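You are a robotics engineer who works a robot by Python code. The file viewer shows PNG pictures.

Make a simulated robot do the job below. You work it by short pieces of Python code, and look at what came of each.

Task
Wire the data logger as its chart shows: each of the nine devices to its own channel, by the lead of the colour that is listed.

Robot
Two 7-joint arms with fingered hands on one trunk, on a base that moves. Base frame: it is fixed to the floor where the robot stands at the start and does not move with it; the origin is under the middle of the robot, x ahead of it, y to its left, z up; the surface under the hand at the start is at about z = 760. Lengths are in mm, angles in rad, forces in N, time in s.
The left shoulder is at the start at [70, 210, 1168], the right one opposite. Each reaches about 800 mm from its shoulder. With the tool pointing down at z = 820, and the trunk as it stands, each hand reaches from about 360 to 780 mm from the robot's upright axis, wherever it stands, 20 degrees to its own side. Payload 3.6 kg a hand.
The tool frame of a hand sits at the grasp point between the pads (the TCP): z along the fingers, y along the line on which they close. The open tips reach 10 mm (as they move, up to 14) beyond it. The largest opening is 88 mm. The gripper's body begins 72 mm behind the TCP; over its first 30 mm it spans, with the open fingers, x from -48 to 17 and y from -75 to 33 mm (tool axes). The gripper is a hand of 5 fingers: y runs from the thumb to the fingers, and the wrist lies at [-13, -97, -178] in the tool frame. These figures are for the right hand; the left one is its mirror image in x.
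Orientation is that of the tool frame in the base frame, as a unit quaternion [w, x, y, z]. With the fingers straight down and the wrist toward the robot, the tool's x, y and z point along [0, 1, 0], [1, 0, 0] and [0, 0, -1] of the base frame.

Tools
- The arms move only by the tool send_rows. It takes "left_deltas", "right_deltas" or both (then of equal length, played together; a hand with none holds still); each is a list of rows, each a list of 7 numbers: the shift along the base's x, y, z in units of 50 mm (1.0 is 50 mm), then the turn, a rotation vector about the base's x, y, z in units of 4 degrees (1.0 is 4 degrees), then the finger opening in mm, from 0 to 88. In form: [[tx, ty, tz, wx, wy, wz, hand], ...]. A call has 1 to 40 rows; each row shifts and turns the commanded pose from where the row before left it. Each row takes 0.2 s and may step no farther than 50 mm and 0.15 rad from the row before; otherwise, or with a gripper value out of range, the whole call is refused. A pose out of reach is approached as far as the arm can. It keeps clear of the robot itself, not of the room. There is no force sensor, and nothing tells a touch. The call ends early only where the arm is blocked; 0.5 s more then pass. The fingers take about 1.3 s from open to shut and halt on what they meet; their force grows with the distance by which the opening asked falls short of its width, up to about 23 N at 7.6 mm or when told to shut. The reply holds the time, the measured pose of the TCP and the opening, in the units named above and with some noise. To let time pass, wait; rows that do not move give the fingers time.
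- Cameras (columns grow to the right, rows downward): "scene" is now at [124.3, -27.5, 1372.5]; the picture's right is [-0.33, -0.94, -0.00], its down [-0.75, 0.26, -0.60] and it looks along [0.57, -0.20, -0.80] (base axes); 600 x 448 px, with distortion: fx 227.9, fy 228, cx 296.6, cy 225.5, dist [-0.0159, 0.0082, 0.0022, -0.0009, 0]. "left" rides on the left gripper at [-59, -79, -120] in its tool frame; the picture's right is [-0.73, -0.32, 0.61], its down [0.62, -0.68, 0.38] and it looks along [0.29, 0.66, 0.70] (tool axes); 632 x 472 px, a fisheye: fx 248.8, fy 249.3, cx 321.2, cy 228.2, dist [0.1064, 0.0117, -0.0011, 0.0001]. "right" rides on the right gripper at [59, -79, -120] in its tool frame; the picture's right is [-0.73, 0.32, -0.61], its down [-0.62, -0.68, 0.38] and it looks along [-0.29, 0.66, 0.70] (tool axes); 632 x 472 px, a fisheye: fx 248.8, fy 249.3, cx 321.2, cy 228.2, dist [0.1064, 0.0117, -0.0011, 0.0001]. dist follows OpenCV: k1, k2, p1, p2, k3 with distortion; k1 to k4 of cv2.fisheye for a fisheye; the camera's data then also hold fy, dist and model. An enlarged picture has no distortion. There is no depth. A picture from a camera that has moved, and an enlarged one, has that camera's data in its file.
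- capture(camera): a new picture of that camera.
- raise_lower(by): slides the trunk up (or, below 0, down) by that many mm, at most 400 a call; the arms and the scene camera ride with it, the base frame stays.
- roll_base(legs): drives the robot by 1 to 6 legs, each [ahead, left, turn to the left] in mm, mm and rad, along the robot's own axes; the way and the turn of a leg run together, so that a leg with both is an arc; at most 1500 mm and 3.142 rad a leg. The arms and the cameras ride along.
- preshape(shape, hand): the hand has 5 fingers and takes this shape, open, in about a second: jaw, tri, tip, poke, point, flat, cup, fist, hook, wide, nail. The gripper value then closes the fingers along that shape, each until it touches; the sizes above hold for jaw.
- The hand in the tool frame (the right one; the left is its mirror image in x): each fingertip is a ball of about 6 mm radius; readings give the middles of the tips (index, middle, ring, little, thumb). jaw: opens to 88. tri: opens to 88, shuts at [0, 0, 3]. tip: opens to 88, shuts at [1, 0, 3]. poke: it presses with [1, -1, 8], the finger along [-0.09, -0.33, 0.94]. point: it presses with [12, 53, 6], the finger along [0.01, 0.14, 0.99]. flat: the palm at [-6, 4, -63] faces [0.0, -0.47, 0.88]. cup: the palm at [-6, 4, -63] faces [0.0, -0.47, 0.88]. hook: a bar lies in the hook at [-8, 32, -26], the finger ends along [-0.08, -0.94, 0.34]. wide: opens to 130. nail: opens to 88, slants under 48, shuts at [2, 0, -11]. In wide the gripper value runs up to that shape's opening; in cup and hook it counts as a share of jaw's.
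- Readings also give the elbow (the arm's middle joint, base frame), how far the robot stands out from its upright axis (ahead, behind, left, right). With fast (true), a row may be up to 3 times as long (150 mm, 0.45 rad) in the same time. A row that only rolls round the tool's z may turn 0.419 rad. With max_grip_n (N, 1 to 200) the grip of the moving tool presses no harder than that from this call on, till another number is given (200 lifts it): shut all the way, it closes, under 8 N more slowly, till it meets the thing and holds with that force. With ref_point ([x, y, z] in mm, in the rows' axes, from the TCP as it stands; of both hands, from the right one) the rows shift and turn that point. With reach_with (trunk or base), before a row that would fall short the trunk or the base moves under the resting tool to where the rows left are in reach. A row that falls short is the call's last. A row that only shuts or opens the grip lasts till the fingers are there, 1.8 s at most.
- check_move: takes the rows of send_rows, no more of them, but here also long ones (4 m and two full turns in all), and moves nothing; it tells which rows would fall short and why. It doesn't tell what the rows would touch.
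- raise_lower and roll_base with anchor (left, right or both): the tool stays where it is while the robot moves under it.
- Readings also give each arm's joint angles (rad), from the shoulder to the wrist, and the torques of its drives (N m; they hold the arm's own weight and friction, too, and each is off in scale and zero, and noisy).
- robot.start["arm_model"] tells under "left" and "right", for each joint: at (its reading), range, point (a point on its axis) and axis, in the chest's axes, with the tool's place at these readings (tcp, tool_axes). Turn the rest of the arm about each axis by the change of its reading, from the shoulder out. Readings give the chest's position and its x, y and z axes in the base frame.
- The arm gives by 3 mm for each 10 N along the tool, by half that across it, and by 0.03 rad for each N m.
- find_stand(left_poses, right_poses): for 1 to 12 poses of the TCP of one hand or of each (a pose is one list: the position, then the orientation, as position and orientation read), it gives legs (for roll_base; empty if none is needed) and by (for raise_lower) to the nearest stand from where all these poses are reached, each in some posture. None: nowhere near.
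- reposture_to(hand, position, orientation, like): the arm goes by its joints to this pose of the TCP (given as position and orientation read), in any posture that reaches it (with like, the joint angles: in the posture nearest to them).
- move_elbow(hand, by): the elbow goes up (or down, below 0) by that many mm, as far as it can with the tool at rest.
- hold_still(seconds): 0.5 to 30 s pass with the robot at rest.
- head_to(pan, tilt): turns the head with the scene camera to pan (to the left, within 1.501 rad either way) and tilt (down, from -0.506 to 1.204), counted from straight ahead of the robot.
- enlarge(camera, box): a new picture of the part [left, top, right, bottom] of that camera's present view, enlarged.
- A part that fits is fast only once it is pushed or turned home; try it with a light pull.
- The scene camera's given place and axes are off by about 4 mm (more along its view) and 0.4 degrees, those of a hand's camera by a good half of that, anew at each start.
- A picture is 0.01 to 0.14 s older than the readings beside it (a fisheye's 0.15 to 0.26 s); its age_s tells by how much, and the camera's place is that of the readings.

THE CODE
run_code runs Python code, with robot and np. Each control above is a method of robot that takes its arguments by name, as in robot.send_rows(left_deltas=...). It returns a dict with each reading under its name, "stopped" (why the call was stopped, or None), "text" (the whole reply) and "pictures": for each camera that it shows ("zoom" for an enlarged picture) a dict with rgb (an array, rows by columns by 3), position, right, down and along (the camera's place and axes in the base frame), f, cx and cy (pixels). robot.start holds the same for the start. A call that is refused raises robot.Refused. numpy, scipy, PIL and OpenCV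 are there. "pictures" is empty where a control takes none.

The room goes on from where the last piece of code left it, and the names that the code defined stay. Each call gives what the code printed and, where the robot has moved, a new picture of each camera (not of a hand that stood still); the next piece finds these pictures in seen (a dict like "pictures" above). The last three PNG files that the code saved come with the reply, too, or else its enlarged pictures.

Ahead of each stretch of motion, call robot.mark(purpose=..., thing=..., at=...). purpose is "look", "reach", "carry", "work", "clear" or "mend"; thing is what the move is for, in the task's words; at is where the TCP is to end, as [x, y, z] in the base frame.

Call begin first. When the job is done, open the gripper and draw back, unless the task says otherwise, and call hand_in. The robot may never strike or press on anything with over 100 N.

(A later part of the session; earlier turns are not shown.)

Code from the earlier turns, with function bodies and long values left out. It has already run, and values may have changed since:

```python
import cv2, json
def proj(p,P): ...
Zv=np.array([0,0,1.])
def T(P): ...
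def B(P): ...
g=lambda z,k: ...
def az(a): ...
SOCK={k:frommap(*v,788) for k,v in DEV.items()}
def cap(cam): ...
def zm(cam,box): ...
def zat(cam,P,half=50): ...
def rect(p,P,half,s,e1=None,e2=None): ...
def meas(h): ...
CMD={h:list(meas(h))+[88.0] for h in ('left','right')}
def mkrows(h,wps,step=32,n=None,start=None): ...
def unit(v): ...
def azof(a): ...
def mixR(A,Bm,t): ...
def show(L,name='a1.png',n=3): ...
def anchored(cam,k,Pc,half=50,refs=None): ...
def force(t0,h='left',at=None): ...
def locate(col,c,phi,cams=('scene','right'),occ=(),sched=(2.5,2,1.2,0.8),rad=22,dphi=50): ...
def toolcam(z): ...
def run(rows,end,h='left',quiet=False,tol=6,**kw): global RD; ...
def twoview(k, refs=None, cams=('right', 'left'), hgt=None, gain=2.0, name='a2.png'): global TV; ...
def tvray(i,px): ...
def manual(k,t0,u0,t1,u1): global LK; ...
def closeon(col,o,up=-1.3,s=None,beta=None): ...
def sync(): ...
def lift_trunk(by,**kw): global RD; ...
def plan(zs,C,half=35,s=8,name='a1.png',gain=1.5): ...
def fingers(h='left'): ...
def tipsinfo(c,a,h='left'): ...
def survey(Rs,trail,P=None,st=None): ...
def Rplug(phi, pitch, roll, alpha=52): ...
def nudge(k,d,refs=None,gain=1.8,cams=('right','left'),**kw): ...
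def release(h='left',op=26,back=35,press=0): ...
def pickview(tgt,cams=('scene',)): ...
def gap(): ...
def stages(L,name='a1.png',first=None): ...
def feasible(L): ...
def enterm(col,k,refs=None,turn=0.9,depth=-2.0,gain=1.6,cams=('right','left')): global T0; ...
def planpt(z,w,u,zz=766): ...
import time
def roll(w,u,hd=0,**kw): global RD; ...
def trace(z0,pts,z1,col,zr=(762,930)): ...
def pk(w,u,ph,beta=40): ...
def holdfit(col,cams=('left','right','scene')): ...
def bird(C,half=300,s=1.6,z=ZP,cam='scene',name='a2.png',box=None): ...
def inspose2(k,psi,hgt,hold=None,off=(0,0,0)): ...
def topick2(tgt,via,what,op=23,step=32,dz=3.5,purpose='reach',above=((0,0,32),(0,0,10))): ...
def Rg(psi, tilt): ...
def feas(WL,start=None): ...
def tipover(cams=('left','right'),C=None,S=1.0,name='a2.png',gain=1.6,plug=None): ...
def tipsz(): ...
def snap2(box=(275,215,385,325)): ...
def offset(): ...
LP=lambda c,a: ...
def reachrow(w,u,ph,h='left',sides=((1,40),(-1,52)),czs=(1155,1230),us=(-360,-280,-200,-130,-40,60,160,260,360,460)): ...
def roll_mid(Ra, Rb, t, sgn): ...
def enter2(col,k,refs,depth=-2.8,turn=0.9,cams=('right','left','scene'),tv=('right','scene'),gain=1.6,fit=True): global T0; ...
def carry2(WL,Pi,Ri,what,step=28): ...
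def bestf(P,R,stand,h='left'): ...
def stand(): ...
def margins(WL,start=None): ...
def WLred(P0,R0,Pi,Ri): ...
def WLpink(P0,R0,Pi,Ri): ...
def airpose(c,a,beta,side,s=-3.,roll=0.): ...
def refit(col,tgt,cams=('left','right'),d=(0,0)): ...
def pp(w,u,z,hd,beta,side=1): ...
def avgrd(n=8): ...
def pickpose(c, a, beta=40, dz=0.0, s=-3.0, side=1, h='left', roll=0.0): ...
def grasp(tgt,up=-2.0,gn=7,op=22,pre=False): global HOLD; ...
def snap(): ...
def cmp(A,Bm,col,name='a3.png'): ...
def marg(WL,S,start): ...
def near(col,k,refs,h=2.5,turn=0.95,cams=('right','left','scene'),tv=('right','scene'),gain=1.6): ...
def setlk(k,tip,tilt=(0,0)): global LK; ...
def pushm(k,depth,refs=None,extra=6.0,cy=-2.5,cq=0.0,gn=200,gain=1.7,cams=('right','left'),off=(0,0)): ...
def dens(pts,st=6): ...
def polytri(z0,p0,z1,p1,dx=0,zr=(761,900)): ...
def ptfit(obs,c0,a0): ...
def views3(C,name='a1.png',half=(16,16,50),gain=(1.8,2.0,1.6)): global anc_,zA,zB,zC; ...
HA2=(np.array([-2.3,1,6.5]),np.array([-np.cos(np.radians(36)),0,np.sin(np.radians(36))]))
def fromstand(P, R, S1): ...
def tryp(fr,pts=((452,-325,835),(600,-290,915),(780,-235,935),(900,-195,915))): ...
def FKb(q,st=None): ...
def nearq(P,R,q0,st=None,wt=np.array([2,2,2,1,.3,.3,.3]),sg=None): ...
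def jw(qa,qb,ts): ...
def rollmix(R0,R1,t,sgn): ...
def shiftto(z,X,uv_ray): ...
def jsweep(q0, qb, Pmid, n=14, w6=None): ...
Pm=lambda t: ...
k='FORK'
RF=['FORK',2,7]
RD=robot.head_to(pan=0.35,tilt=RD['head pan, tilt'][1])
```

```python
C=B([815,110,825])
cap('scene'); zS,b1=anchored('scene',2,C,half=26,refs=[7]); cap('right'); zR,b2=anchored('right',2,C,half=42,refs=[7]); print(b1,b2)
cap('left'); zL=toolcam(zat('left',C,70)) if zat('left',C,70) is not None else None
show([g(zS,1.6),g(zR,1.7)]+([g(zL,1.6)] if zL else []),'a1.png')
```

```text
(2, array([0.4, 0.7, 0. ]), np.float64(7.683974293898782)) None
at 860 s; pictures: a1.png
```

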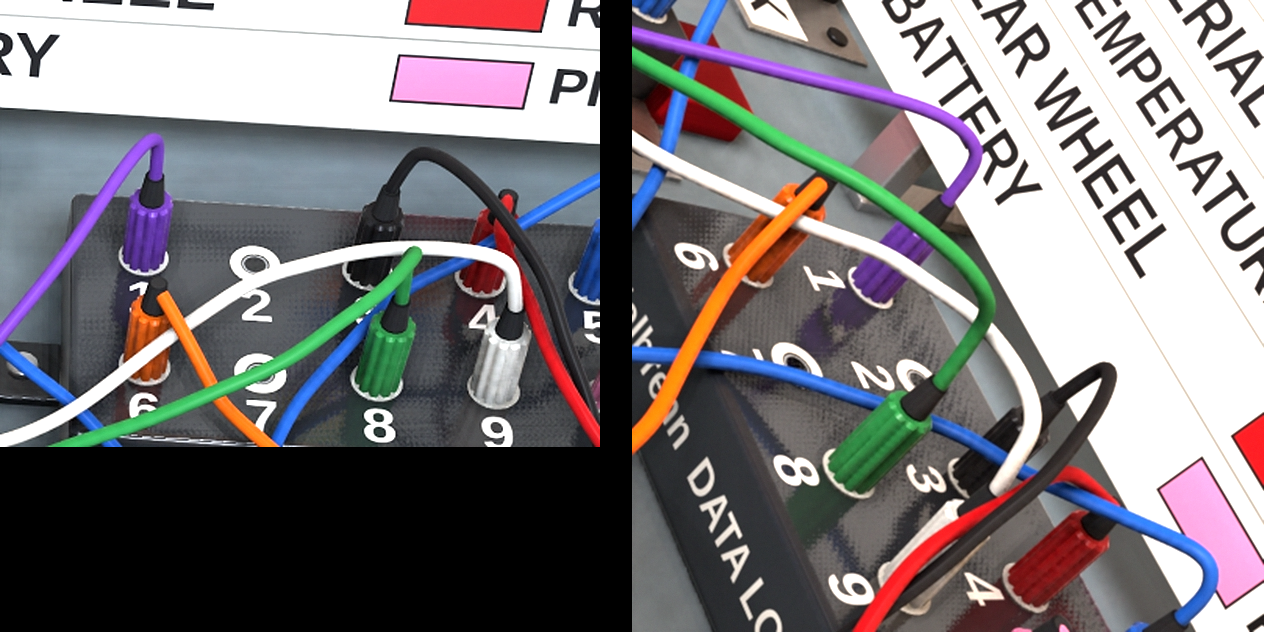

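```python
PS=dict(white=[(513,305),(515,275),(500,255),(460,247),(410,245),(360,250),(310,262),(260,283),(210,312),(160,345),(110,380),(50,420)],
green=[(402,305),(408,270),(413,254),(390,285),(350,315),(300,348),(250,377),(200,400),(140,422),(80,442)],
blue=[(595,180),(540,212),(490,240),(440,272),(380,315),(330,365),(300,405),(280,440)],
orange=[(162,297),(185,335),(205,375),(230,412),(270,445)],
purple=[(156,178),(157,145),(145,140),(120,165),(90,220),(50,280),(10,335)],
black=[(392,190),(405,163),(428,152),(460,172),(500,215),(540,275),(570,360)])
PRr=dict(white=[(1000,490),(1025,450),(1035,410),(1020,365),(985,325),(930,285),(870,250),(800,220),(720,185),(640,143)],
green=[(945,380),(975,340),(988,305),(975,270),(940,238),(880,197),(800,152),(720,105),(640,55)],
blue=[(1180,625),(1210,580),(1195,545),(1120,505),(1040,472),(960,432),(880,400),(800,375),(720,358),(640,355)],
orange=[(820,183),(780,222),(735,270),(700,330),(680,385),(640,440)],
purple=[(947,200),(975,165),(968,130),(920,105),(840,85),(740,60),(640,35)],
black=[(1055,405),(1090,378),(1108,372),(1105,400),(1075,445),(1020,500),(960,560)])
print(proj(zR,SOCK[2]),proj(zR,SOCK[7]))
CAB={}
for c in PS: CAB[c]=polytri(zS,PS[c],zR,PRr[c],dx=632); print(c,CAB[c].round(0).astype(int).tolist())
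ty=locate('yellow',B([450,-263,0]),187-13.9,cams=('scene',))
```

```text
[280.9 375.8] [158.4 360.4]
white [[750, 67, 870], [791, 55, 838], [793, 60, 844], [810, 67, 829], [830, 75, 808], [795, 98, 841], [794, 112, 836], [790, 125, 830], [784, 138, 822], [777, 152, 816], [768, 165, 809]]
green [[749, 95, 868], [790, 85, 839], [774, 89, 862], [760, 97, 864], [750, 108, 862], [741, 121, 858], [734, 133, 854], [728, 146, 849], [725, 161, 842]]
blue [[851, 21, 820], [819, 45, 836], [814, 58, 828], [806, 71, 822], [796, 87, 814], [782, 101, 806], [771, 109, 800], [761, 115, 796]]
orange [[788, 152, 823], [779, 145, 818], [771, 138, 810], [764, 130, 802], [754, 119, 802]]
purple [[806, 157, 854], [835, 155, 838], [825, 160, 850], [816, 167, 848], [800, 175, 841], [783, 185, 833], [769, 195, 824]]
black [[852, 79, 809], [835, 82, 837], [836, 76, 841], [825, 69, 844], [799, 62, 854], [793, 48, 838], [775, 37, 822]]
yellow [ 447.  -264.3  765.8] phi(table) 187.1 32 1.0
at 860 s; pictures: a1.png
```

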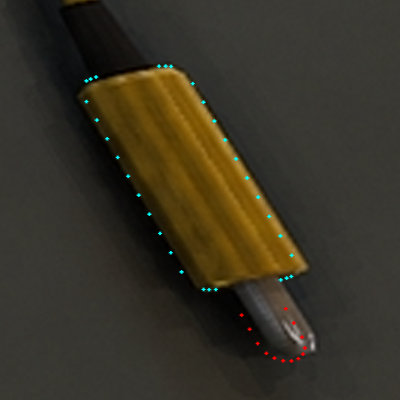

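```python
import itertools
res=[]
for w0,u0,hd,zc in itertools.product((100,150),(-420,-350,-280,-200,-100),(-30,-15,0,15,30),(1200,1300,1390)):
    m,q=bestf(*pp(447,-264,765,187,46,-1),(w0,u0,hd,zc)); res.append((round(m,2),w0,u0,hd,zc,None if q is None else np.round(q,2).tolist()))
res.sort(key=lambda r:-r[0]); 
for r in res[:8]: print(r)
print('B insert ch2')
HBn=(np.array([1.5,1.5,5.6]),unit(np.array([0.68,0,0.73])))
for s_ in itertools.product((150,175),(-280,-200,-100,0),(-15,0),(1167,1240)):
    print(s_,[(psi,round(bestf(*inspose2(2,psi,-9.6,hold=HBn),s_)[0],2)) for psi in (80,90,100,110)],'A',[round(bestf(*inspose2(2,psi,-9.6,hold=HA2),s_)[0],2) for psi in (-35,-45)])
```

```text
(0.17, 150, -420, -30, 1390, [0.81, 0.48, -2.31, 0.95, -1.15, 1.24, -0.8])
(0.14, 150, -420, -30, 1300, [1.07, 0.71, -2.34, 1.47, -1.27, 1.27, -0.56])
(0.13, 150, -350, -30, 1300, [1.11, 0.52, -2.36, 1.38, -1.12, 1.28, -0.53])
(0.12, 150, -350, -30, 1390, [0.83, 0.3, -2.37, 0.81, -1.01, 1.3, -0.79])
(0.12, 150, -280, -30, 1300, [1.15, 0.29, -2.45, 1.22, 2.24, -1.29, 2.58])
(0.1, 150, -350, -30, 1200, [1.41, 0.66, -2.43, 1.77, -1.1, 1.31, -0.37])
(0.09, 100, -420, -30, 1300, [1.15, 0.63, -2.47, 1.3, 2.05, -1.28, 2.4])
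(0.09, 100, -420, -30, 1390, [0.8, 0.39, -2.39, 0.67, -0.99, 1.33, -1.0])
B insert ch2
(150, -280, -15, 1167) [(80, 0.39), (90, 0.28), (100, 0.26), (110, 0.18)] A [0.81, 1.04]
(150, -280, -15, 1240) [(80, 0.64), (90, 0.53), (100, 0.4), (110, 0.31)] A [0.89, 0.86]
(150, -280, 0, 1167) [(80, 0.46), (90, 0.46), (100, 0.4), (110, 0.3)] A [0.86, 0.89]
(150, -280, 0, 1240) [(80, 0.57), (90, 0.48), (100, 0.3), (110, -9)] A [0.6, 0.59]
(150, -200, -15, 1167) [(80, 0.25), (90, 0.21), (100, 0.16), (110, 0.11)] A [0.62, 0.81]
(150, -200, -15, 1240) [(80, 0.56), (90, 0.44), (100, 0.32), (110, 0.21)] A [0.85, 0.98]
(150, -200, 0, 1167) [(80, 0.35), (90, 0.35), (100, 0.28), (110, 0.22)] A [0.67, 0.86]
(150, -200, 0, 1240) [(80, 0.56), (90, 0.47), (100, 0.36), (110, -9)] A [0.72, 0.74]
(150, -100, -15, 1167) [(80, 0.18), (90, 0.13), (100, 0.11), (110, 0.03)] A [0.44, 0.59]
(150, -100, -15, 1240) [(80, 0.43), (90, 0.3), (100, 0.22), (110, 0.15)] A [0.71, 0.82]
(150, -100, 0, 1167) [(80, 0.28), (90, 0.21), (100, 0.16), (110, 0.11)] A [0.52, 0.66]
(150, -100, 0, 1240) [(80, 0.43), (90, 0.33), (100, 0.16), (110, -9)] A [0.69, 0.78]
(150, 0, -15, 1167) [(80, 0.12), (90, 0.07), (100, 0.05), (110, 0.01)] A [0.32, 0.44]
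(150, 0, -15, 1240) [(80, 0.25), (90, 0.17), (100, 0.15), (110, 0.08)] A [0.58, 0.68]
(150, 0, 0, 1167) [(80, 0.23), (90, 0.16), (100, 0.1), (110, -9)] A [0.46, 0.55]
(150, 0, 0, 1240) [(80, 0.32), (90, 0.02), (100, -9), (110, -9)] A [0.53, 0.65]
(175, -280, -15, 1167) [(80, 0.36), (90, 0.22), (100, 0.2), (110, 0.15)] A [0.78, 0.99]
(175, -280, -15, 1240) [(80, 0.59), (90, 0.48), (100, 0.35), (110, 0.26)] A [0.96, 0.99]
(175, -280, 0, 1167) [(80, 0.39), (90, 0.32), (100, 0.34), (110, 0.24)] A [0.8, 1.02]
(175, -280, 0, 1240) [(80, 0.64), (90, 0.56), (100, 0.47), (110, 0.36)] A [0.78, 0.76]
(175, -200, -15, 1167) [(80, 0.2), (90, 0.17), (100, 0.1), (110, 0.06)] A [0.59, 0.78]
(175, -200, -15, 1240) [(80, 0.52), (90, 0.39), (100, 0.31), (110, 0.19)] A [0.82, 0.95]
(175, -200, 0, 1167) [(80, 0.27), (90, 0.23), (100, 0.21), (110, 0.19)] A [0.62, 0.8]
(175, -200, 0, 1240) [(80, 0.52), (90, 0.42), (100, 0.34), (110, 0.28)] A [0.82, 0.89]
(175, -100, -15, 1167) [(80, 0.13), (90, 0.08), (100, 0.06), (110, 0.02)] A [0.39, 0.55]
(175, -100, -15, 1240) [(80, 0.38), (90, 0.26), (100, 0.17), (110, 0.1)] A [0.69, 0.79]
(175, -100, 0, 1167) [(80, 0.21), (90, 0.17), (100, 0.11), (110, 0.06)] A [0.46, 0.61]
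(175, -100, 0, 1240) [(80, 0.35), (90, 0.25), (100, 0.19), (110, 0.12)] A [0.67, 0.8]
(175, 0, -15, 1167) [(80, 0.08), (90, 0.04), (100, 0.01), (110, -0.02)] A [0.26, 0.38]
(175, 0, -15, 1240) [(80, 0.23), (90, 0.11), (100, 0.07), (110, 0.04)] A [0.56, 0.67]
(175, 0, 0, 1167) [(80, 0.18), (90, 0.12), (100, 0.06), (110, -0.01)] A [0.38, 0.48]
(175, 0, 0, 1240) [(80, 0.24), (90, 0.19), (100, -9), (110, -9)] A [0.51, 0.64]
at 860 s; pictures: none, as the robot has not moved
```

```python
P,R=meas('left'); C=P+R@np.array([10,0,-45.])
cap('right'); zR=zat('right',C,30); cap('scene'); zS=zat('scene',C,20)
def toolgrid(z,gain,yy=0,S=1.5,axes='xz'):
    im=cv2.resize(g(z,gain),None,fx=S,fy=S,interpolation=cv2.INTER_CUBIC)
    for a_ in range(-40,61,10):
        for b_ in range(-110,21,10):
            X=np.array([a_,yy,b_],float) if axes=='xz' else np.array([yy,a_,b_],float); uv=proj(z,P+R@X)*S; cv2.circle(im,(int(uv[0]),int(uv[1])),2 if a_%20==0 and b_%20==0 else 1,(255,255,0),-1)
            if (a_ in (-40,60) and b_%20==0) or (b_==20 and a_%20==0): cv2.putText(im,'%d,%d'%(a_,b_),(int(uv[0])+3,int(uv[1])),0,0.4,(0,255,255))
    return im
show([toolgrid(zR,2.2,15),toolgrid(zS,1.8,15)],'a1.png'); print(R.T@unit(C-zR['position']),R.T@unit(C-zS['position']),RD['left_fingertips'])
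```

```text
[ 0.4  0.9 -0. ] [0.3 0.8 0.6] [[-0.4, 11.6, 3.6], [7.2, -1.7, -48.6], [21.0, -4.4, -55.9], [30.8, -5.0, -59.2], [-1.0, -7.2, 3.1]]
at 860 s; pictures: a1.png
```

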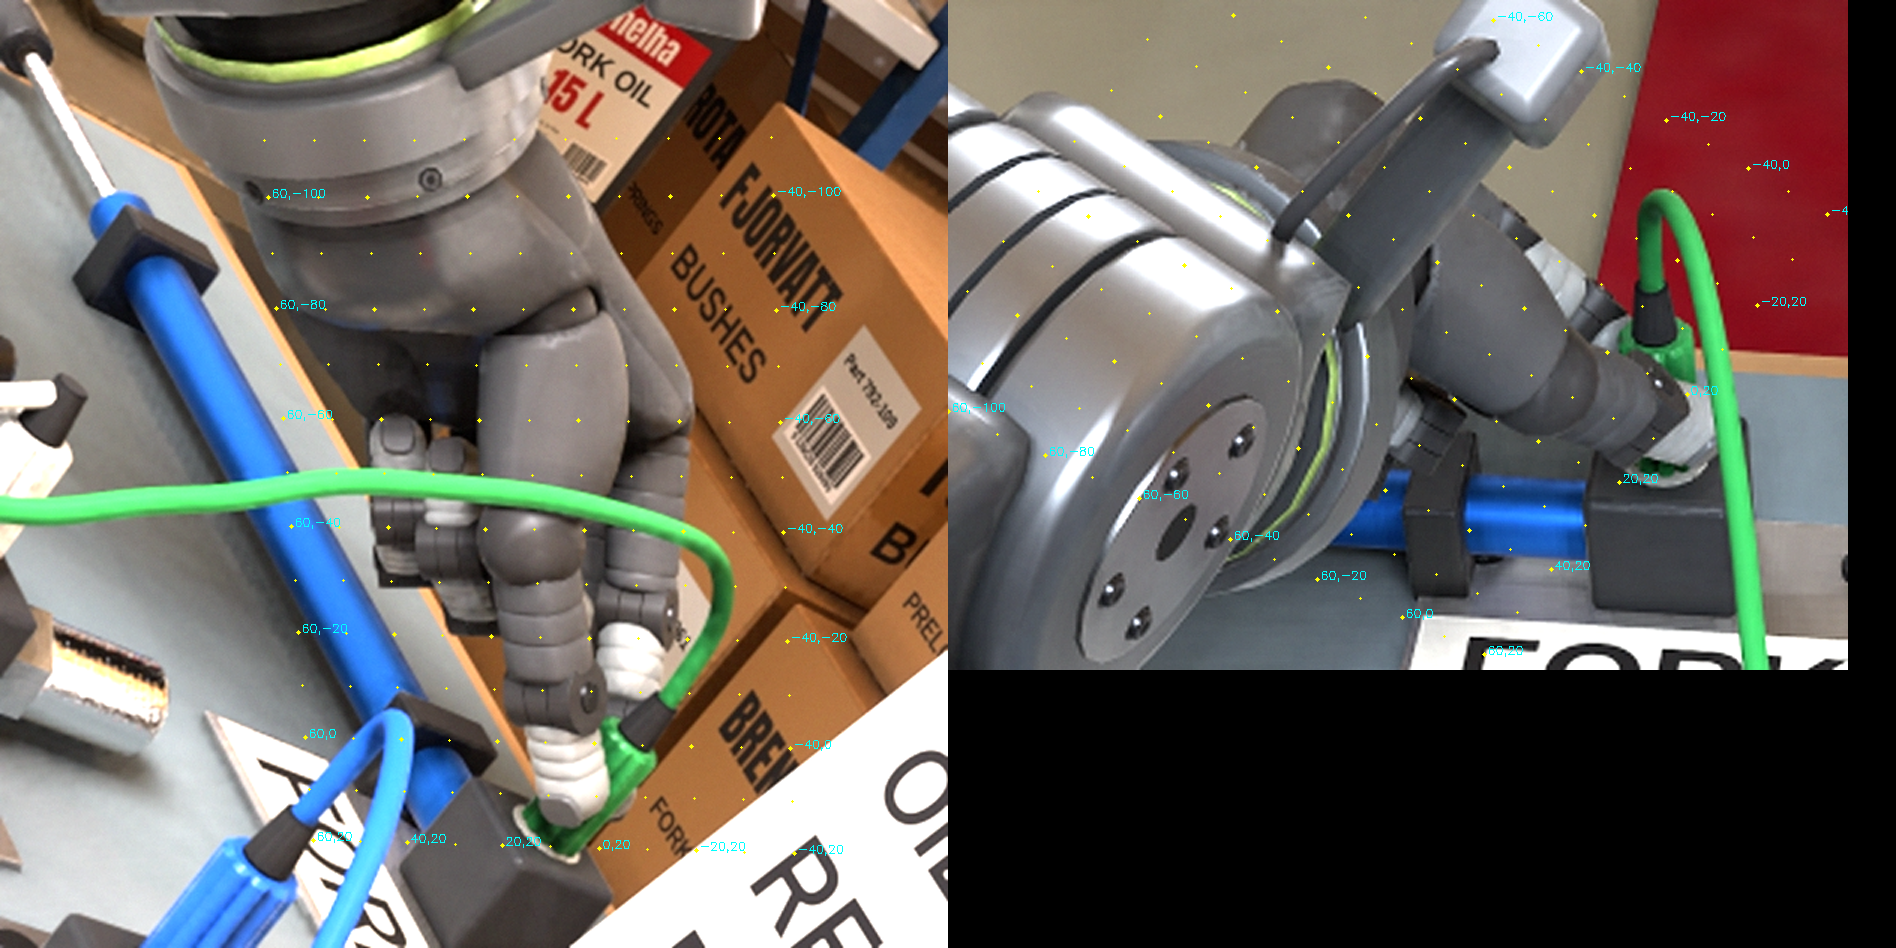

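```python
HAn=(np.array([-4.5,1.0,7.0]),np.array([-0.83,0,0.56]))
for s_ in itertools.product((154,),(-260,-200,-140,-80),(-15,),(1167,1210,1260)):
    m1,q1=bestf(*pp(447,-264,765,187,39,1),s_); m2,q2=bestf(*inspose2(2,-39,-9.6,hold=HAn),s_); m3,q3=bestf(*inspose2(2,-39,80,hold=HAn),s_)
    print(s_,round(m1,2),np.round(q1,2).tolist() if q1 is not None else None,round(m2,2),round(m3,2),np.round(q2,2).tolist())
```

```text
(154, -260, -15, 1167) 0.62 [0.8, 0.91, -1.52, 1.9, 1.87, -0.74, -0.43] 0.83 0.74 [0.17, 1.0, -0.38, 1.49, 0.0, -0.59, 0.01]
(154, -260, -15, 1210) 0.76 [0.92, 0.83, -1.78, 1.76, 2.08, -0.6, -0.65] 0.93 0.77 [0.12, 0.74, -0.12, 1.36, 0.0, -0.48, -0.33]
(154, -260, -15, 1260) 0.74 [0.71, 0.76, -1.61, 1.57, 2.04, -0.68, -0.76] 0.86 0.83 [0.16, 0.49, 0.11, 1.16, 0.1, -0.33, -0.78]
(154, -200, -15, 1167) 0.69 [0.85, 0.73, -1.56, 1.82, 1.79, -0.71, -0.29] 0.69 0.57 [0.18, 0.81, -0.29, 1.57, -0.06, -0.73, -0.14]
(154, -200, -15, 1210) 0.79 [0.94, 0.66, -1.78, 1.69, 2.01, -0.57, -0.5] 0.8 0.6 [0.16, 0.66, -0.2, 1.44, -0.15, -0.61, -0.23]
(154, -200, -15, 1260) 0.77 [0.83, 0.59, -1.74, 1.5, 2.09, -0.59, -0.68] 0.95 0.71 [0.18, 0.55, -0.17, 1.25, -0.28, -0.46, -0.2]
(154, -140, -15, 1167) 0.8 [1.03, 0.54, -1.76, 1.71, 1.9, -0.57, -0.24] 0.56 0.43 [0.26, 0.71, -0.38, 1.6, -0.16, -0.85, -0.12]
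(154, -140, -15, 1210) 0.8 [0.95, 0.49, -1.76, 1.57, 1.96, -0.56, -0.39] 0.69 0.49 [0.21, 0.56, -0.27, 1.47, -0.26, -0.72, -0.19]
(154, -140, -15, 1260) 0.81 [0.84, 0.42, -1.73, 1.38, 2.05, -0.58, -0.59] 0.85 0.65 [0.21, 0.46, -0.22, 1.29, -0.41, -0.56, -0.14]
(154, -80, -15, 1167) 0.76 [0.96, 0.36, -1.65, 1.55, 1.79, -0.65, -0.15] 0.45 0.31 [0.36, 0.64, -0.53, 1.6, -0.24, -0.97, -0.04]
(154, -80, -15, 1210) 0.72 [0.83, 0.32, -1.56, 1.41, 1.77, -0.69, -0.28] 0.61 0.44 [0.27, 0.44, -0.33, 1.47, -0.37, -0.81, -0.17]
(154, -80, -15, 1260) 0.64 [0.74, 0.24, -1.54, 1.21, 1.85, -0.7, -0.49] 0.74 0.58 [0.26, 0.34, -0.27, 1.28, -0.52, -0.64, -0.11]
at 860 s; pictures: none, as the robot has not moved
```

```python
S1=(154,-200,-15,1167)
PK=dict(beta=39,side=1,s=-6.0,roll=1.5)
Pp,Rp=pickpose(ty['c'],ty['a'],dz=3.5,**PK)
Ph0,Rh0=fromstand(Pp+B([55,20,95]),Rp,S1); print(T(Ph0),bestf(Ph0,Rh0,stand()))
Pb,Rb=release(op=20,back=42,press=1.0)
P1=B([880,400,900]); R1=mixR(Rb,Rh0,0.06)
q0=np.array(RD['left_joint angles']); qa=nearq(P1,R1,q0,sg=-1); qb=nearq(Ph0,Rh0,np.array([0.9,0.85,-1.5,2.1,1.4,-0.95,0.0]),sg=-1); print(np.round(qa,2),np.round(qb,2))
Pc_=B([700,330,960]); J=jsweep(qa,qb,lambda t:(1-t)**2*P1+2*t*(1-t)*Pc_+t*t*Ph0,n=8)
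for P,R,q in J: print(T(P),'psi %.0f'%(azof(R[:,1])+13.9),'cam',T(P+R@np.array([-59,-79,-120.])),np.round(q,2).tolist())
WL=[(Pb,Rb,20),(P1,R1,22)]+[(P,R,22) for P,R,q in J[:-1]]+[(Ph0,Rh0,22)]
print(feas(WL)); assert feas(WL)[0]
rows,e=mkrows('left',WL,36); run(rows,e,max_grip_n=7); time.sleep(0.3)
twoview('FORK',['FORK',2,7],cams=('right','scene'),gain=1.8)
```

```text
[509.9 196.5 866.4] (0.631386135868256, array([ 1.2,  0.8, -1.7,  1.9,  2.2, -0.8, -0.4]))
F [  0.2  -1.8 -15.2]
[ 0.7  0.9 -0.6  1.4  0.8 -0.8  1.3] [ 1.   0.8 -1.4  1.9  2.  -0.9 -0.3]
[835.2 381.4 912.5] psi 11 cam [ 751.4  389.3 1043. ] [0.69, 0.99, -0.71, 1.6, 0.94, -0.78, 1.13]
[789.9 360.8 920.1] psi -3 cam [ 707.5  374.8 1051.1] [0.75, 1.08, -0.81, 1.73, 1.09, -0.8, 0.93]
[744.1 338.2 923.1] psi -17 cam [ 666.2  362.1 1055.3] [0.82, 1.13, -0.91, 1.83, 1.24, -0.82, 0.73]
[698.  313.7 921.2] psi -30 cam [ 628.6  350.3 1055.3] [0.88, 1.15, -1.01, 1.91, 1.39, -0.84, 0.52]
[651.5 287.3 914.6] psi -44 cam [ 596.   338.2 1050.4] [0.94, 1.13, -1.11, 1.96, 1.53, -0.86, 0.32]
[604.6 258.9 903.2] psi -58 cam [ 569.   324.2 1039.6] [0.99, 1.07, -1.21, 1.97, 1.68, -0.88, 0.12]
[557.4 228.6 887.1] psi -71 cam [ 547.4  306.  1021.4] [1.01, 0.98, -1.31, 1.95, 1.83, -0.89, -0.08]
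[509.9 196.5 866.4] psi -83 cam [529.1 281.9 994.6] [1.0, 0.84, -1.41, 1.88, 1.98, -0.91, -0.28]
(True, 'every row is in reach')
left T [509.1 197.7 866.4] err(T) [-0.8  1.2  0. ] rot [-6.8  4.8  0.3] grip 17.8 q [0.65, 0.77, -0.96, 1.9, 1.75, -1.15, -0.2] t 867.7 chest z 1166.5 
right None scene (2, array([ 0. ,  0.6, -0.1]))
at 868 s; pictures: scene, left, a2.png
```

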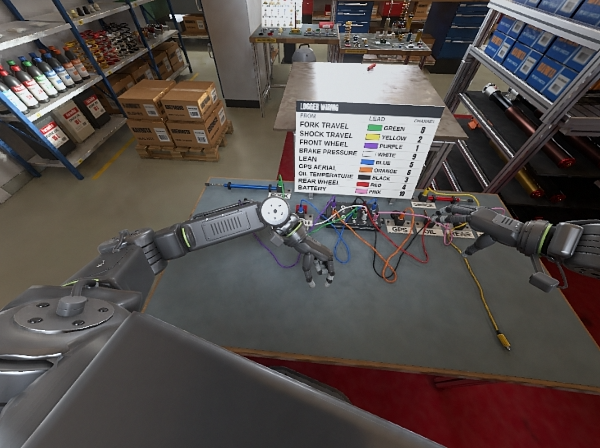

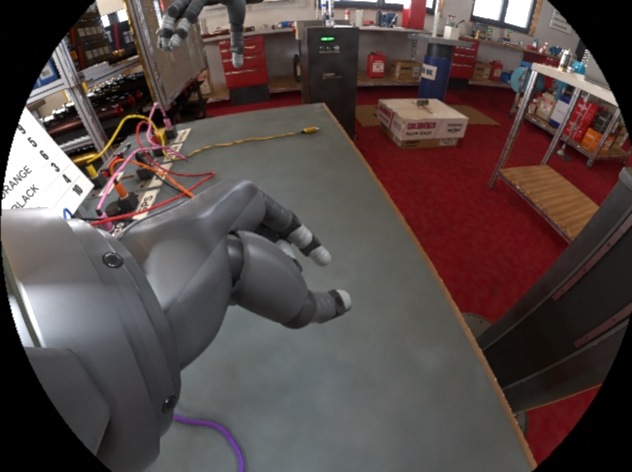

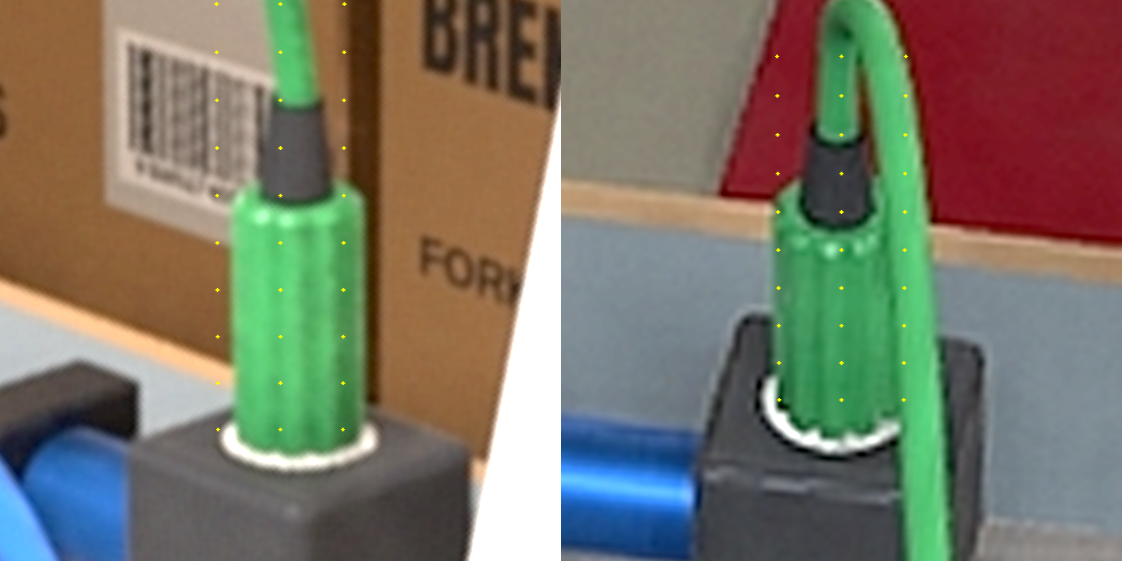

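```python
def seatview(ks,cam,name,gain=1.8,px=6):
    ims=[]
    for kk in ks:
        cap(cam); z=zat(cam,SOCK[kk]+[0,0,18],30)
        if z is None: continue
        v=unit(SOCK[kk]-z['position']); n=unit(np.cross(v,Zv)); up=unit(np.cross(n,v)); C=SOCK[kk]+[0,0,16]
        im=(255*np.clip(rect(z,C,28,px,n,-up)/255*gain,0,1)**0.8).astype(np.uint8); w=im.shape[1]; im=np.ascontiguousarray(im[:,w//5:-w//5]); cv2.putText(im,str(kk),(3,16),0,0.6,(255,255,0),2); ims.append(im)
    show(ims,name)
seatview(['FRONT','BRAKE','LEAN',1,6,8,3,9,4],'right','a1.png')
seatview(['FRONT','BRAKE','LEAN',1,6,8,3,9,4],'scene','a2.png',gain=1.5)
```

```text
at 868 s; pictures: a1.png, a2.png
```

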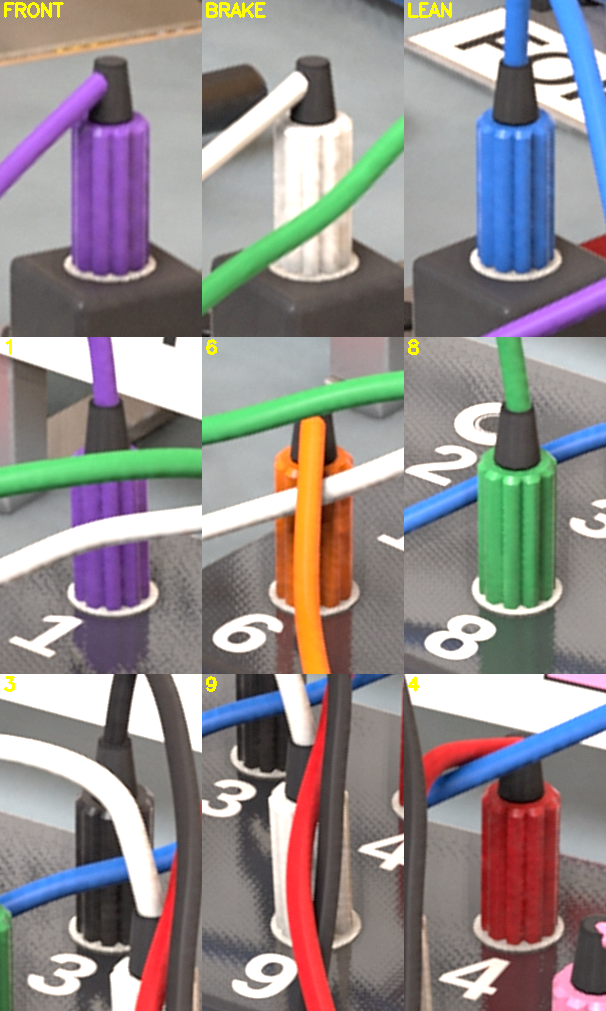

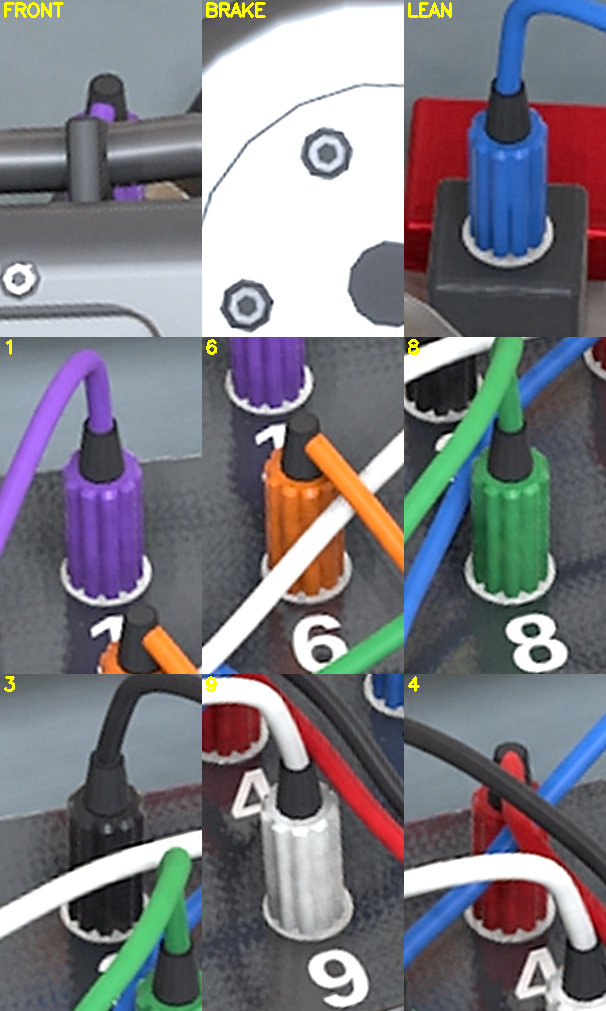

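```python
robot.mark(purpose='reach',thing='yellow plug',at=[float(x) for x in Pp])
roll(152,-200,-15); CMD['left'][2]=22.; time.sleep(0.3)
tgt=locate('yellow',ty['c'],187-13.9,cams=('scene','right'))
```

```text
stopped None base [ 156.3 -199.6    0. ] hd -14.9 chest z 1166.5
left T [ 508.5 -240.6  866.5] err(T) [0. 0. 0.] rot [0. 0. 0.] grip 17.8 q [0.65, 0.77, -0.96, 1.9, 1.75, -1.15, -0.2] t 870.7 chest z 1166.5 
yellow [ 447.4 -264.2  765.7] phi(table) -164.2 55 1.0
at 871 s; pictures: scene, right, left, a1.png
```

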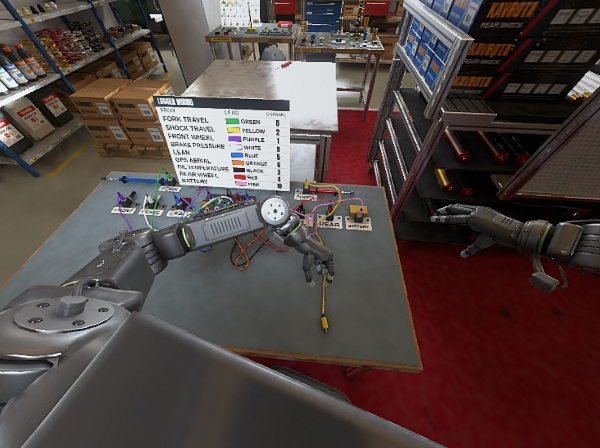

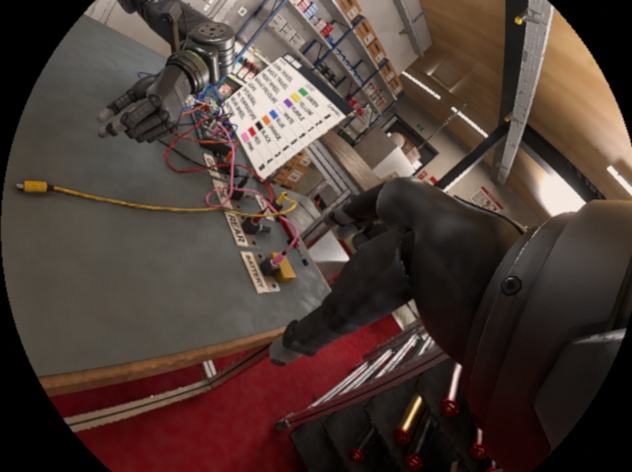

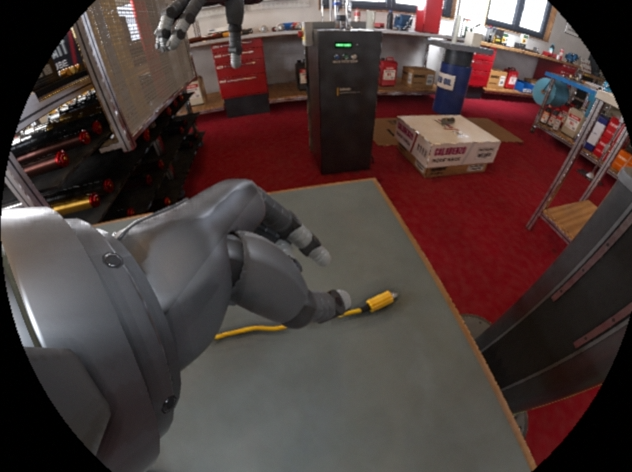

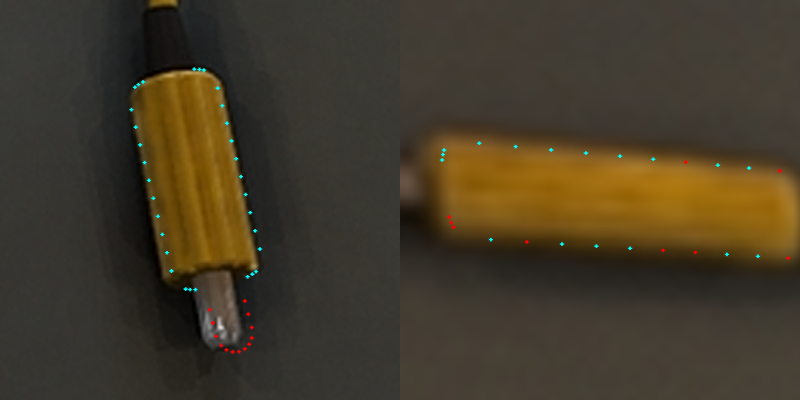

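```python
tgt['a']=az(191-13.9)
topick2(tgt,[],'yellow plug',op=22,dz=4.5,above=((12,4,34),(0,0,10)))
time.sleep(0.4)
t2=refit('yellow',tgt,cams=('left','scene')); print(tipsz(),RD['left_fingertips'])
P,R=meas('left'); cap('right'); zR=zat('right',P+R@np.array([15,15,-20.]),75); cap('scene'); zS=zat('scene',P+R@np.array([15,15,-15.]),26)
show([g(zR,2.0),g(zS,1.8)],'a2.png')
```

```text
left T [ 454.1 -263.1  772.4] err(T) [-0.8 -1.   0. ] rot [-2.4  2.2  5.6] grip 17.8 q [0.45, 0.7, -1.07, 1.86, 1.54, -0.93, -0.22] t 872.8 chest z 1166.9 
[ 446.7 -262.7  768.2] phi 191.1 53 0.91
index along -5.1 across 17.6 up 1.7; thumb along -5.5 across -14.8 up 2.1
TCPz 772.4 cmd 772.4 idx 769.9 thb 770.3  [0.2, 15.7, 3.7] [-0.2, -16.7, 2.3] [[0.2, 15.7, 3.7], [6.5, -2.9, -39.8], [20.8, -5.1, -47.1], [30.9, -7.1, -51.6], [-0.2, -16.7, 2.3]]
at 873 s; pictures: scene, left, a1.png, a2.png
```

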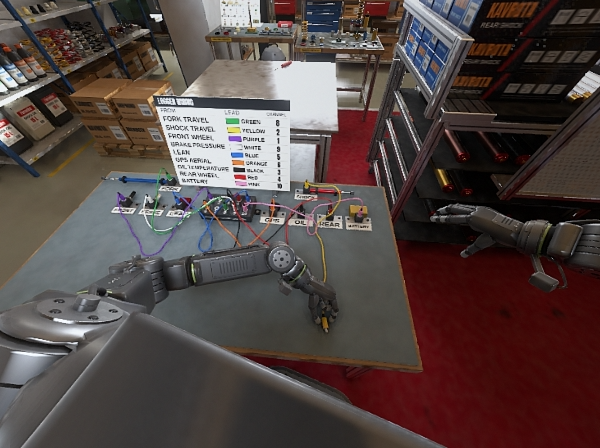

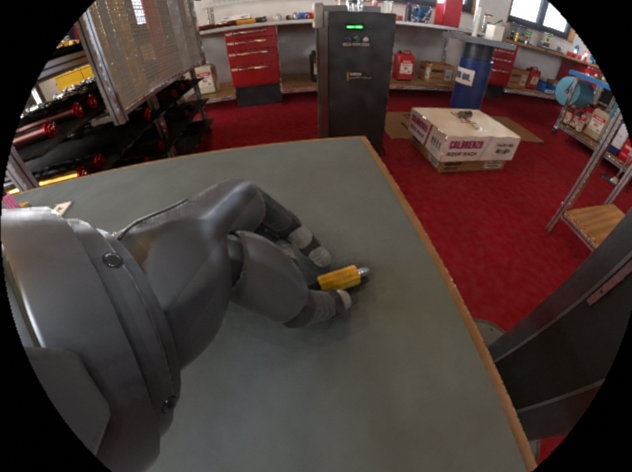

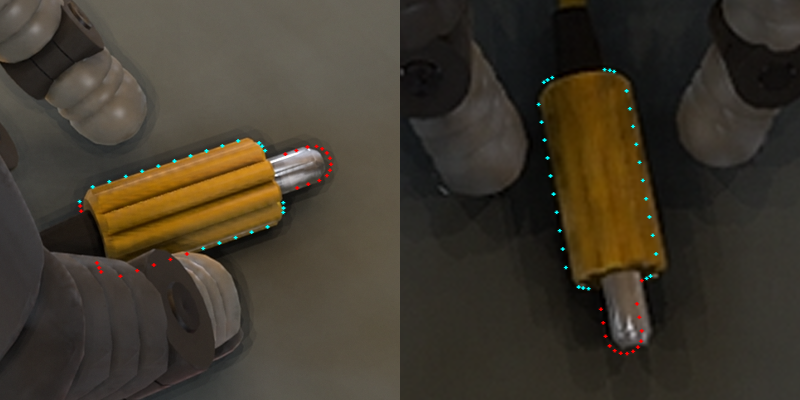

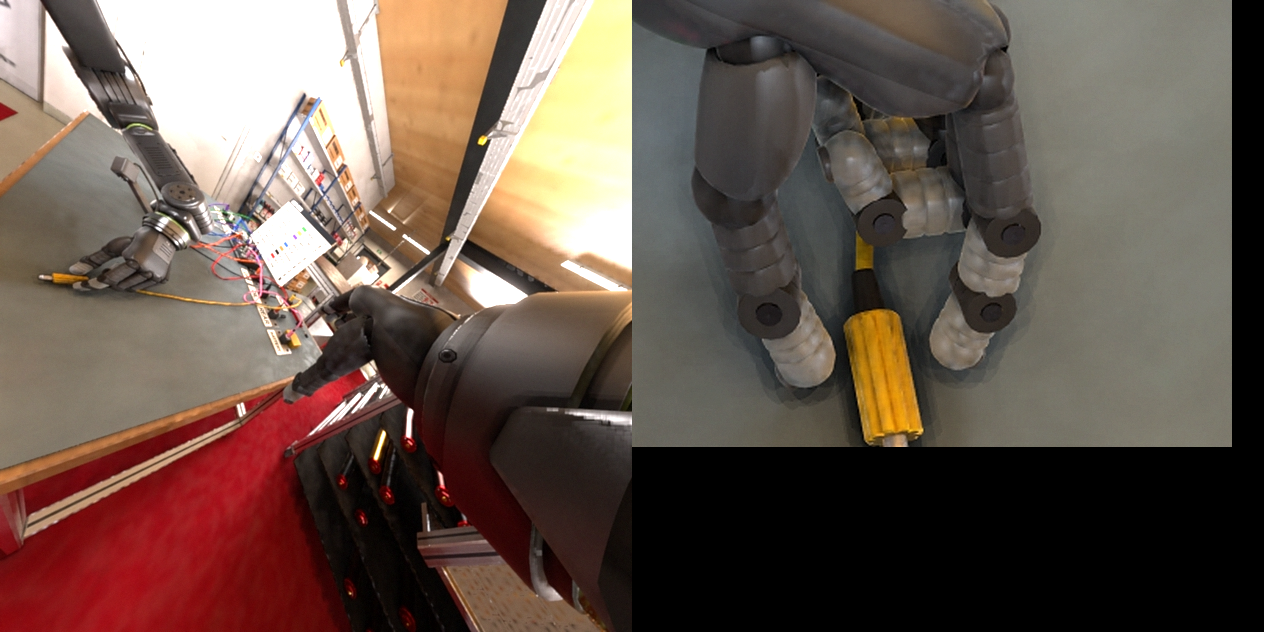

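```python
t0=RD['left_joint torques']; P,R=meas('left'); Pn,Rn=pickpose(t2['c'],t2['a'],dz=-1.5,**PK)
Pc=CMD['left'][0]+Pn-P; Pc[2]=Pn[2]; print(T(Pc))
rows,e=mkrows('left',[(Pc,None,22)],3.5); run(rows,e,quiet=True,tol=9); print(tipsz(),force(t0)[0]); time.sleep(0.3)
t3=refit('yellow',t2,cams=('left','scene'))
P,R=meas('left'); cap('right'); uv=proj(cap('right'),P+R@np.array([20,15,-25.])); zR=zm('right',[max(0,float(uv[0]-45)),float(uv[1]-45),float(uv[0]+45),float(uv[1]+45)])
cap('scene'); zS=zat('scene',P+R@np.array([15,15,-15.]),26)
show([g(zR,2.2),g(zS,1.8)],'a2.png')
```

```text
[ 455.  -259.7  766.4]
TCPz 768.8 cmd 766.4 idx 766.2 thb 768.0  [0.2, 15.7, 3.7] [-2.0, -16.9, 2.1] [-1.5 -0.1 -7. ]
[ 446.4 -262.8  768.7] phi 190.7 57 0.93
index along -6.8 across 16.0 up -2.5; thumb along -5.8 across -16.7 up -0.7
at 874 s; pictures: scene, left, a1.png, a2.png
```

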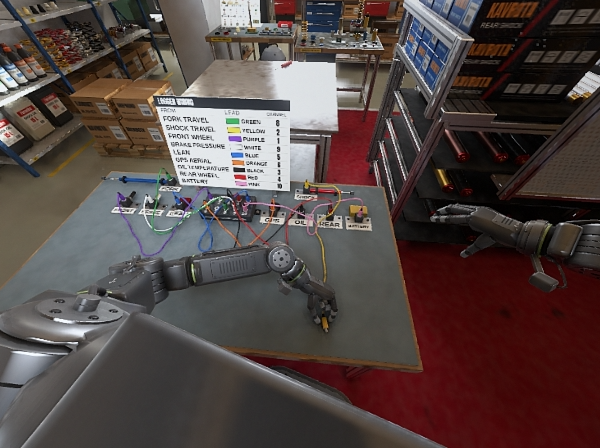

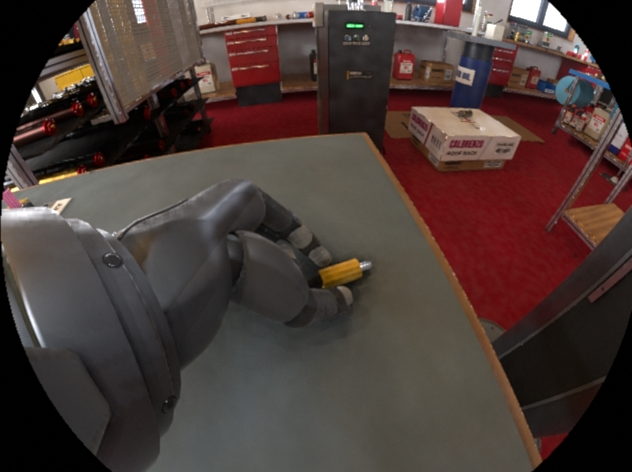

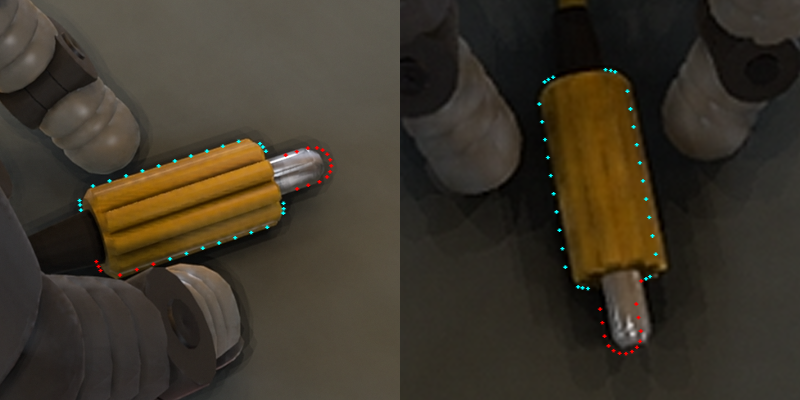

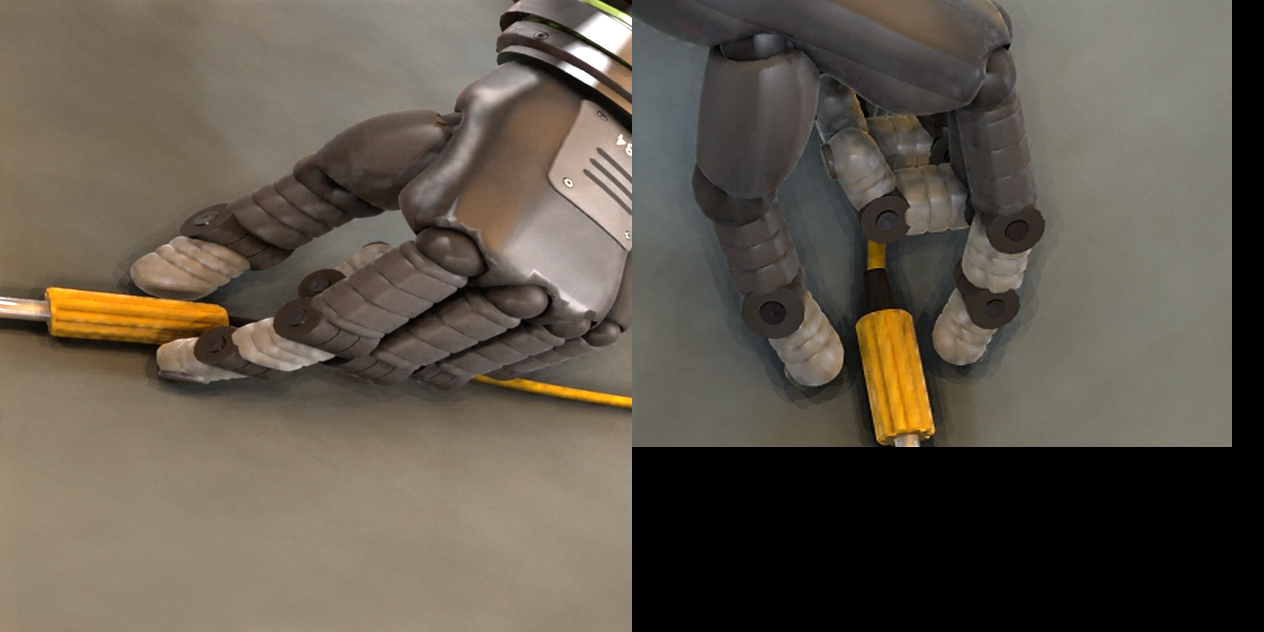

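```python
P0,R0,_=CMD['left']
run([[0,0,-1.6/50,0,0,0,20.],[0,0,0,0,0,0,0.],[0,0,0,0,0,0,0.]],(P0-[0,0,1.6],R0,0.),quiet=True,max_grip_n=7,tol=9); print(gap(),tipsz(),force(t0)[0])
b=np.radians(39); a=np.array([-np.cos(b),0,np.sin(b)]); HOLD=(np.array([0,0.5,3.0])+6*a,a)
o=holdfit('yellow',cams=('left','scene')); offset()
tipover(cams=('left','scene'),plug=(o['c'],o['a']))
k=2; RF=[2,7]
P0,R0,_=CMD['left']; Hh=(HOLD[0],unit(np.array([-np.sin(np.radians(55)),0,np.cos(np.radians(55))])))
Pi,Ri=inspose2(2,-39,8,hold=Hh)
WL=[(P0+B([4,1,30]),mixR(R0,Ri,0.03),0),(B([490,-245,850]),mixR(R0,Ri,0.3),0),(B([600,-150,910]),mixR(R0,Ri,0.7),0),(B([720,-20,935]),mixR(R0,Ri,0.95),0),(B([805,85,925]),Ri,0),(Pi+B([-2,-3,62]),Ri,0)]
print(T(Pi),margins(WL+[(Pi,Ri)]),feas(WL+[(Pi,Ri)]))
```

```text
21.799999999999997 TCPz 767.3 cmd 764.8 idx 767.2 thb 767.7  [-1.4, 9.7, 1.7] [-2.5, -12.1, 1.0] [-1.4  0.1 -7.7]
hold c [-6.9 -0.8  5.6] a [-82.5  -7.1  56.1] alpha 55.8
46 0.91
offset out 0.7  along -6.5  y 0.3 gap 21.8
[832.1 118.3 833.4] [0.67, 0.45, 0.3, 0.2, 0.14, 0.1, 0.09, 0.11, 0.12, 0.11, 0.25, 0.41, 0.58, 0.64] (True, 'every row is in reach')
at 875 s; pictures: scene, left, a1.png, a2.png
```

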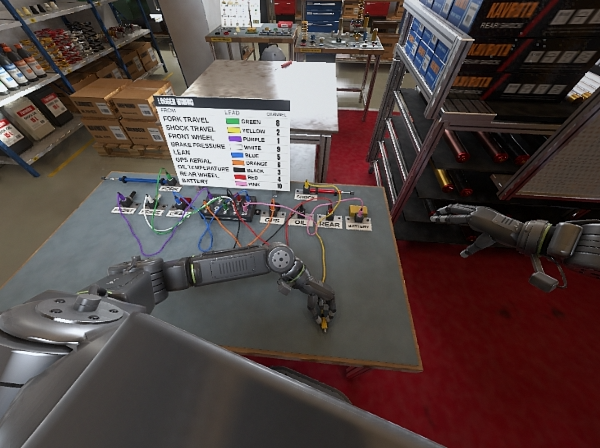

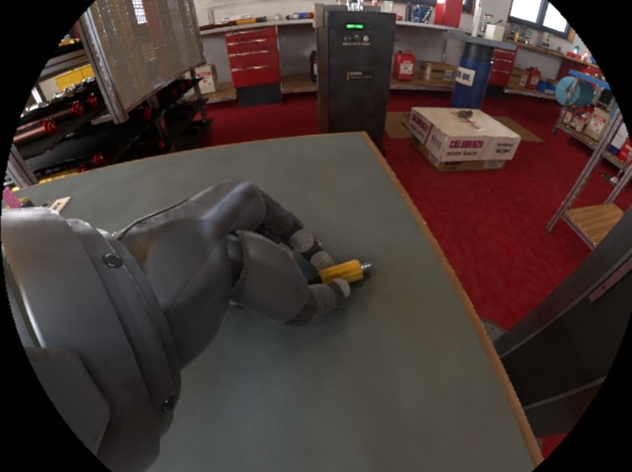

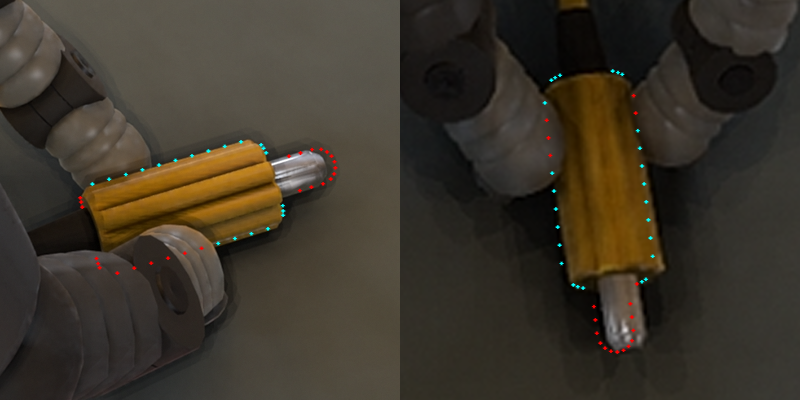

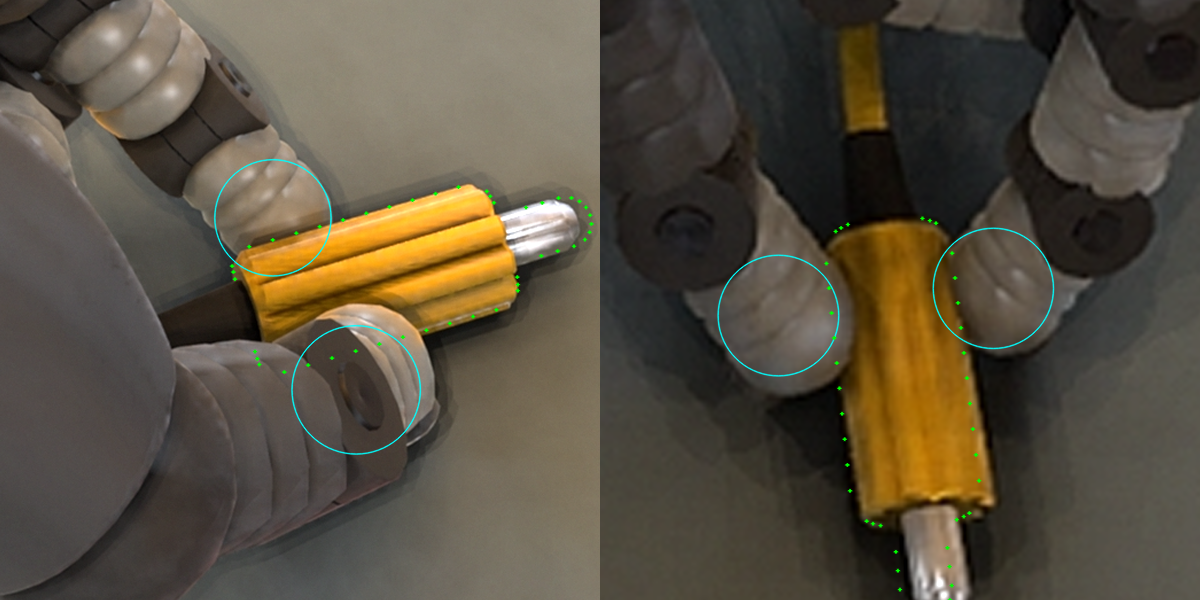

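```python
C=B([820,-255,820]); cap('scene'); zS=zat('scene',C,38); cap('right'); zR=zat('right',C,55)
show([g(zS,1.6),g(zR,1.7)],'a1.png')
```

```text
at 875 s; pictures: a1.png
```

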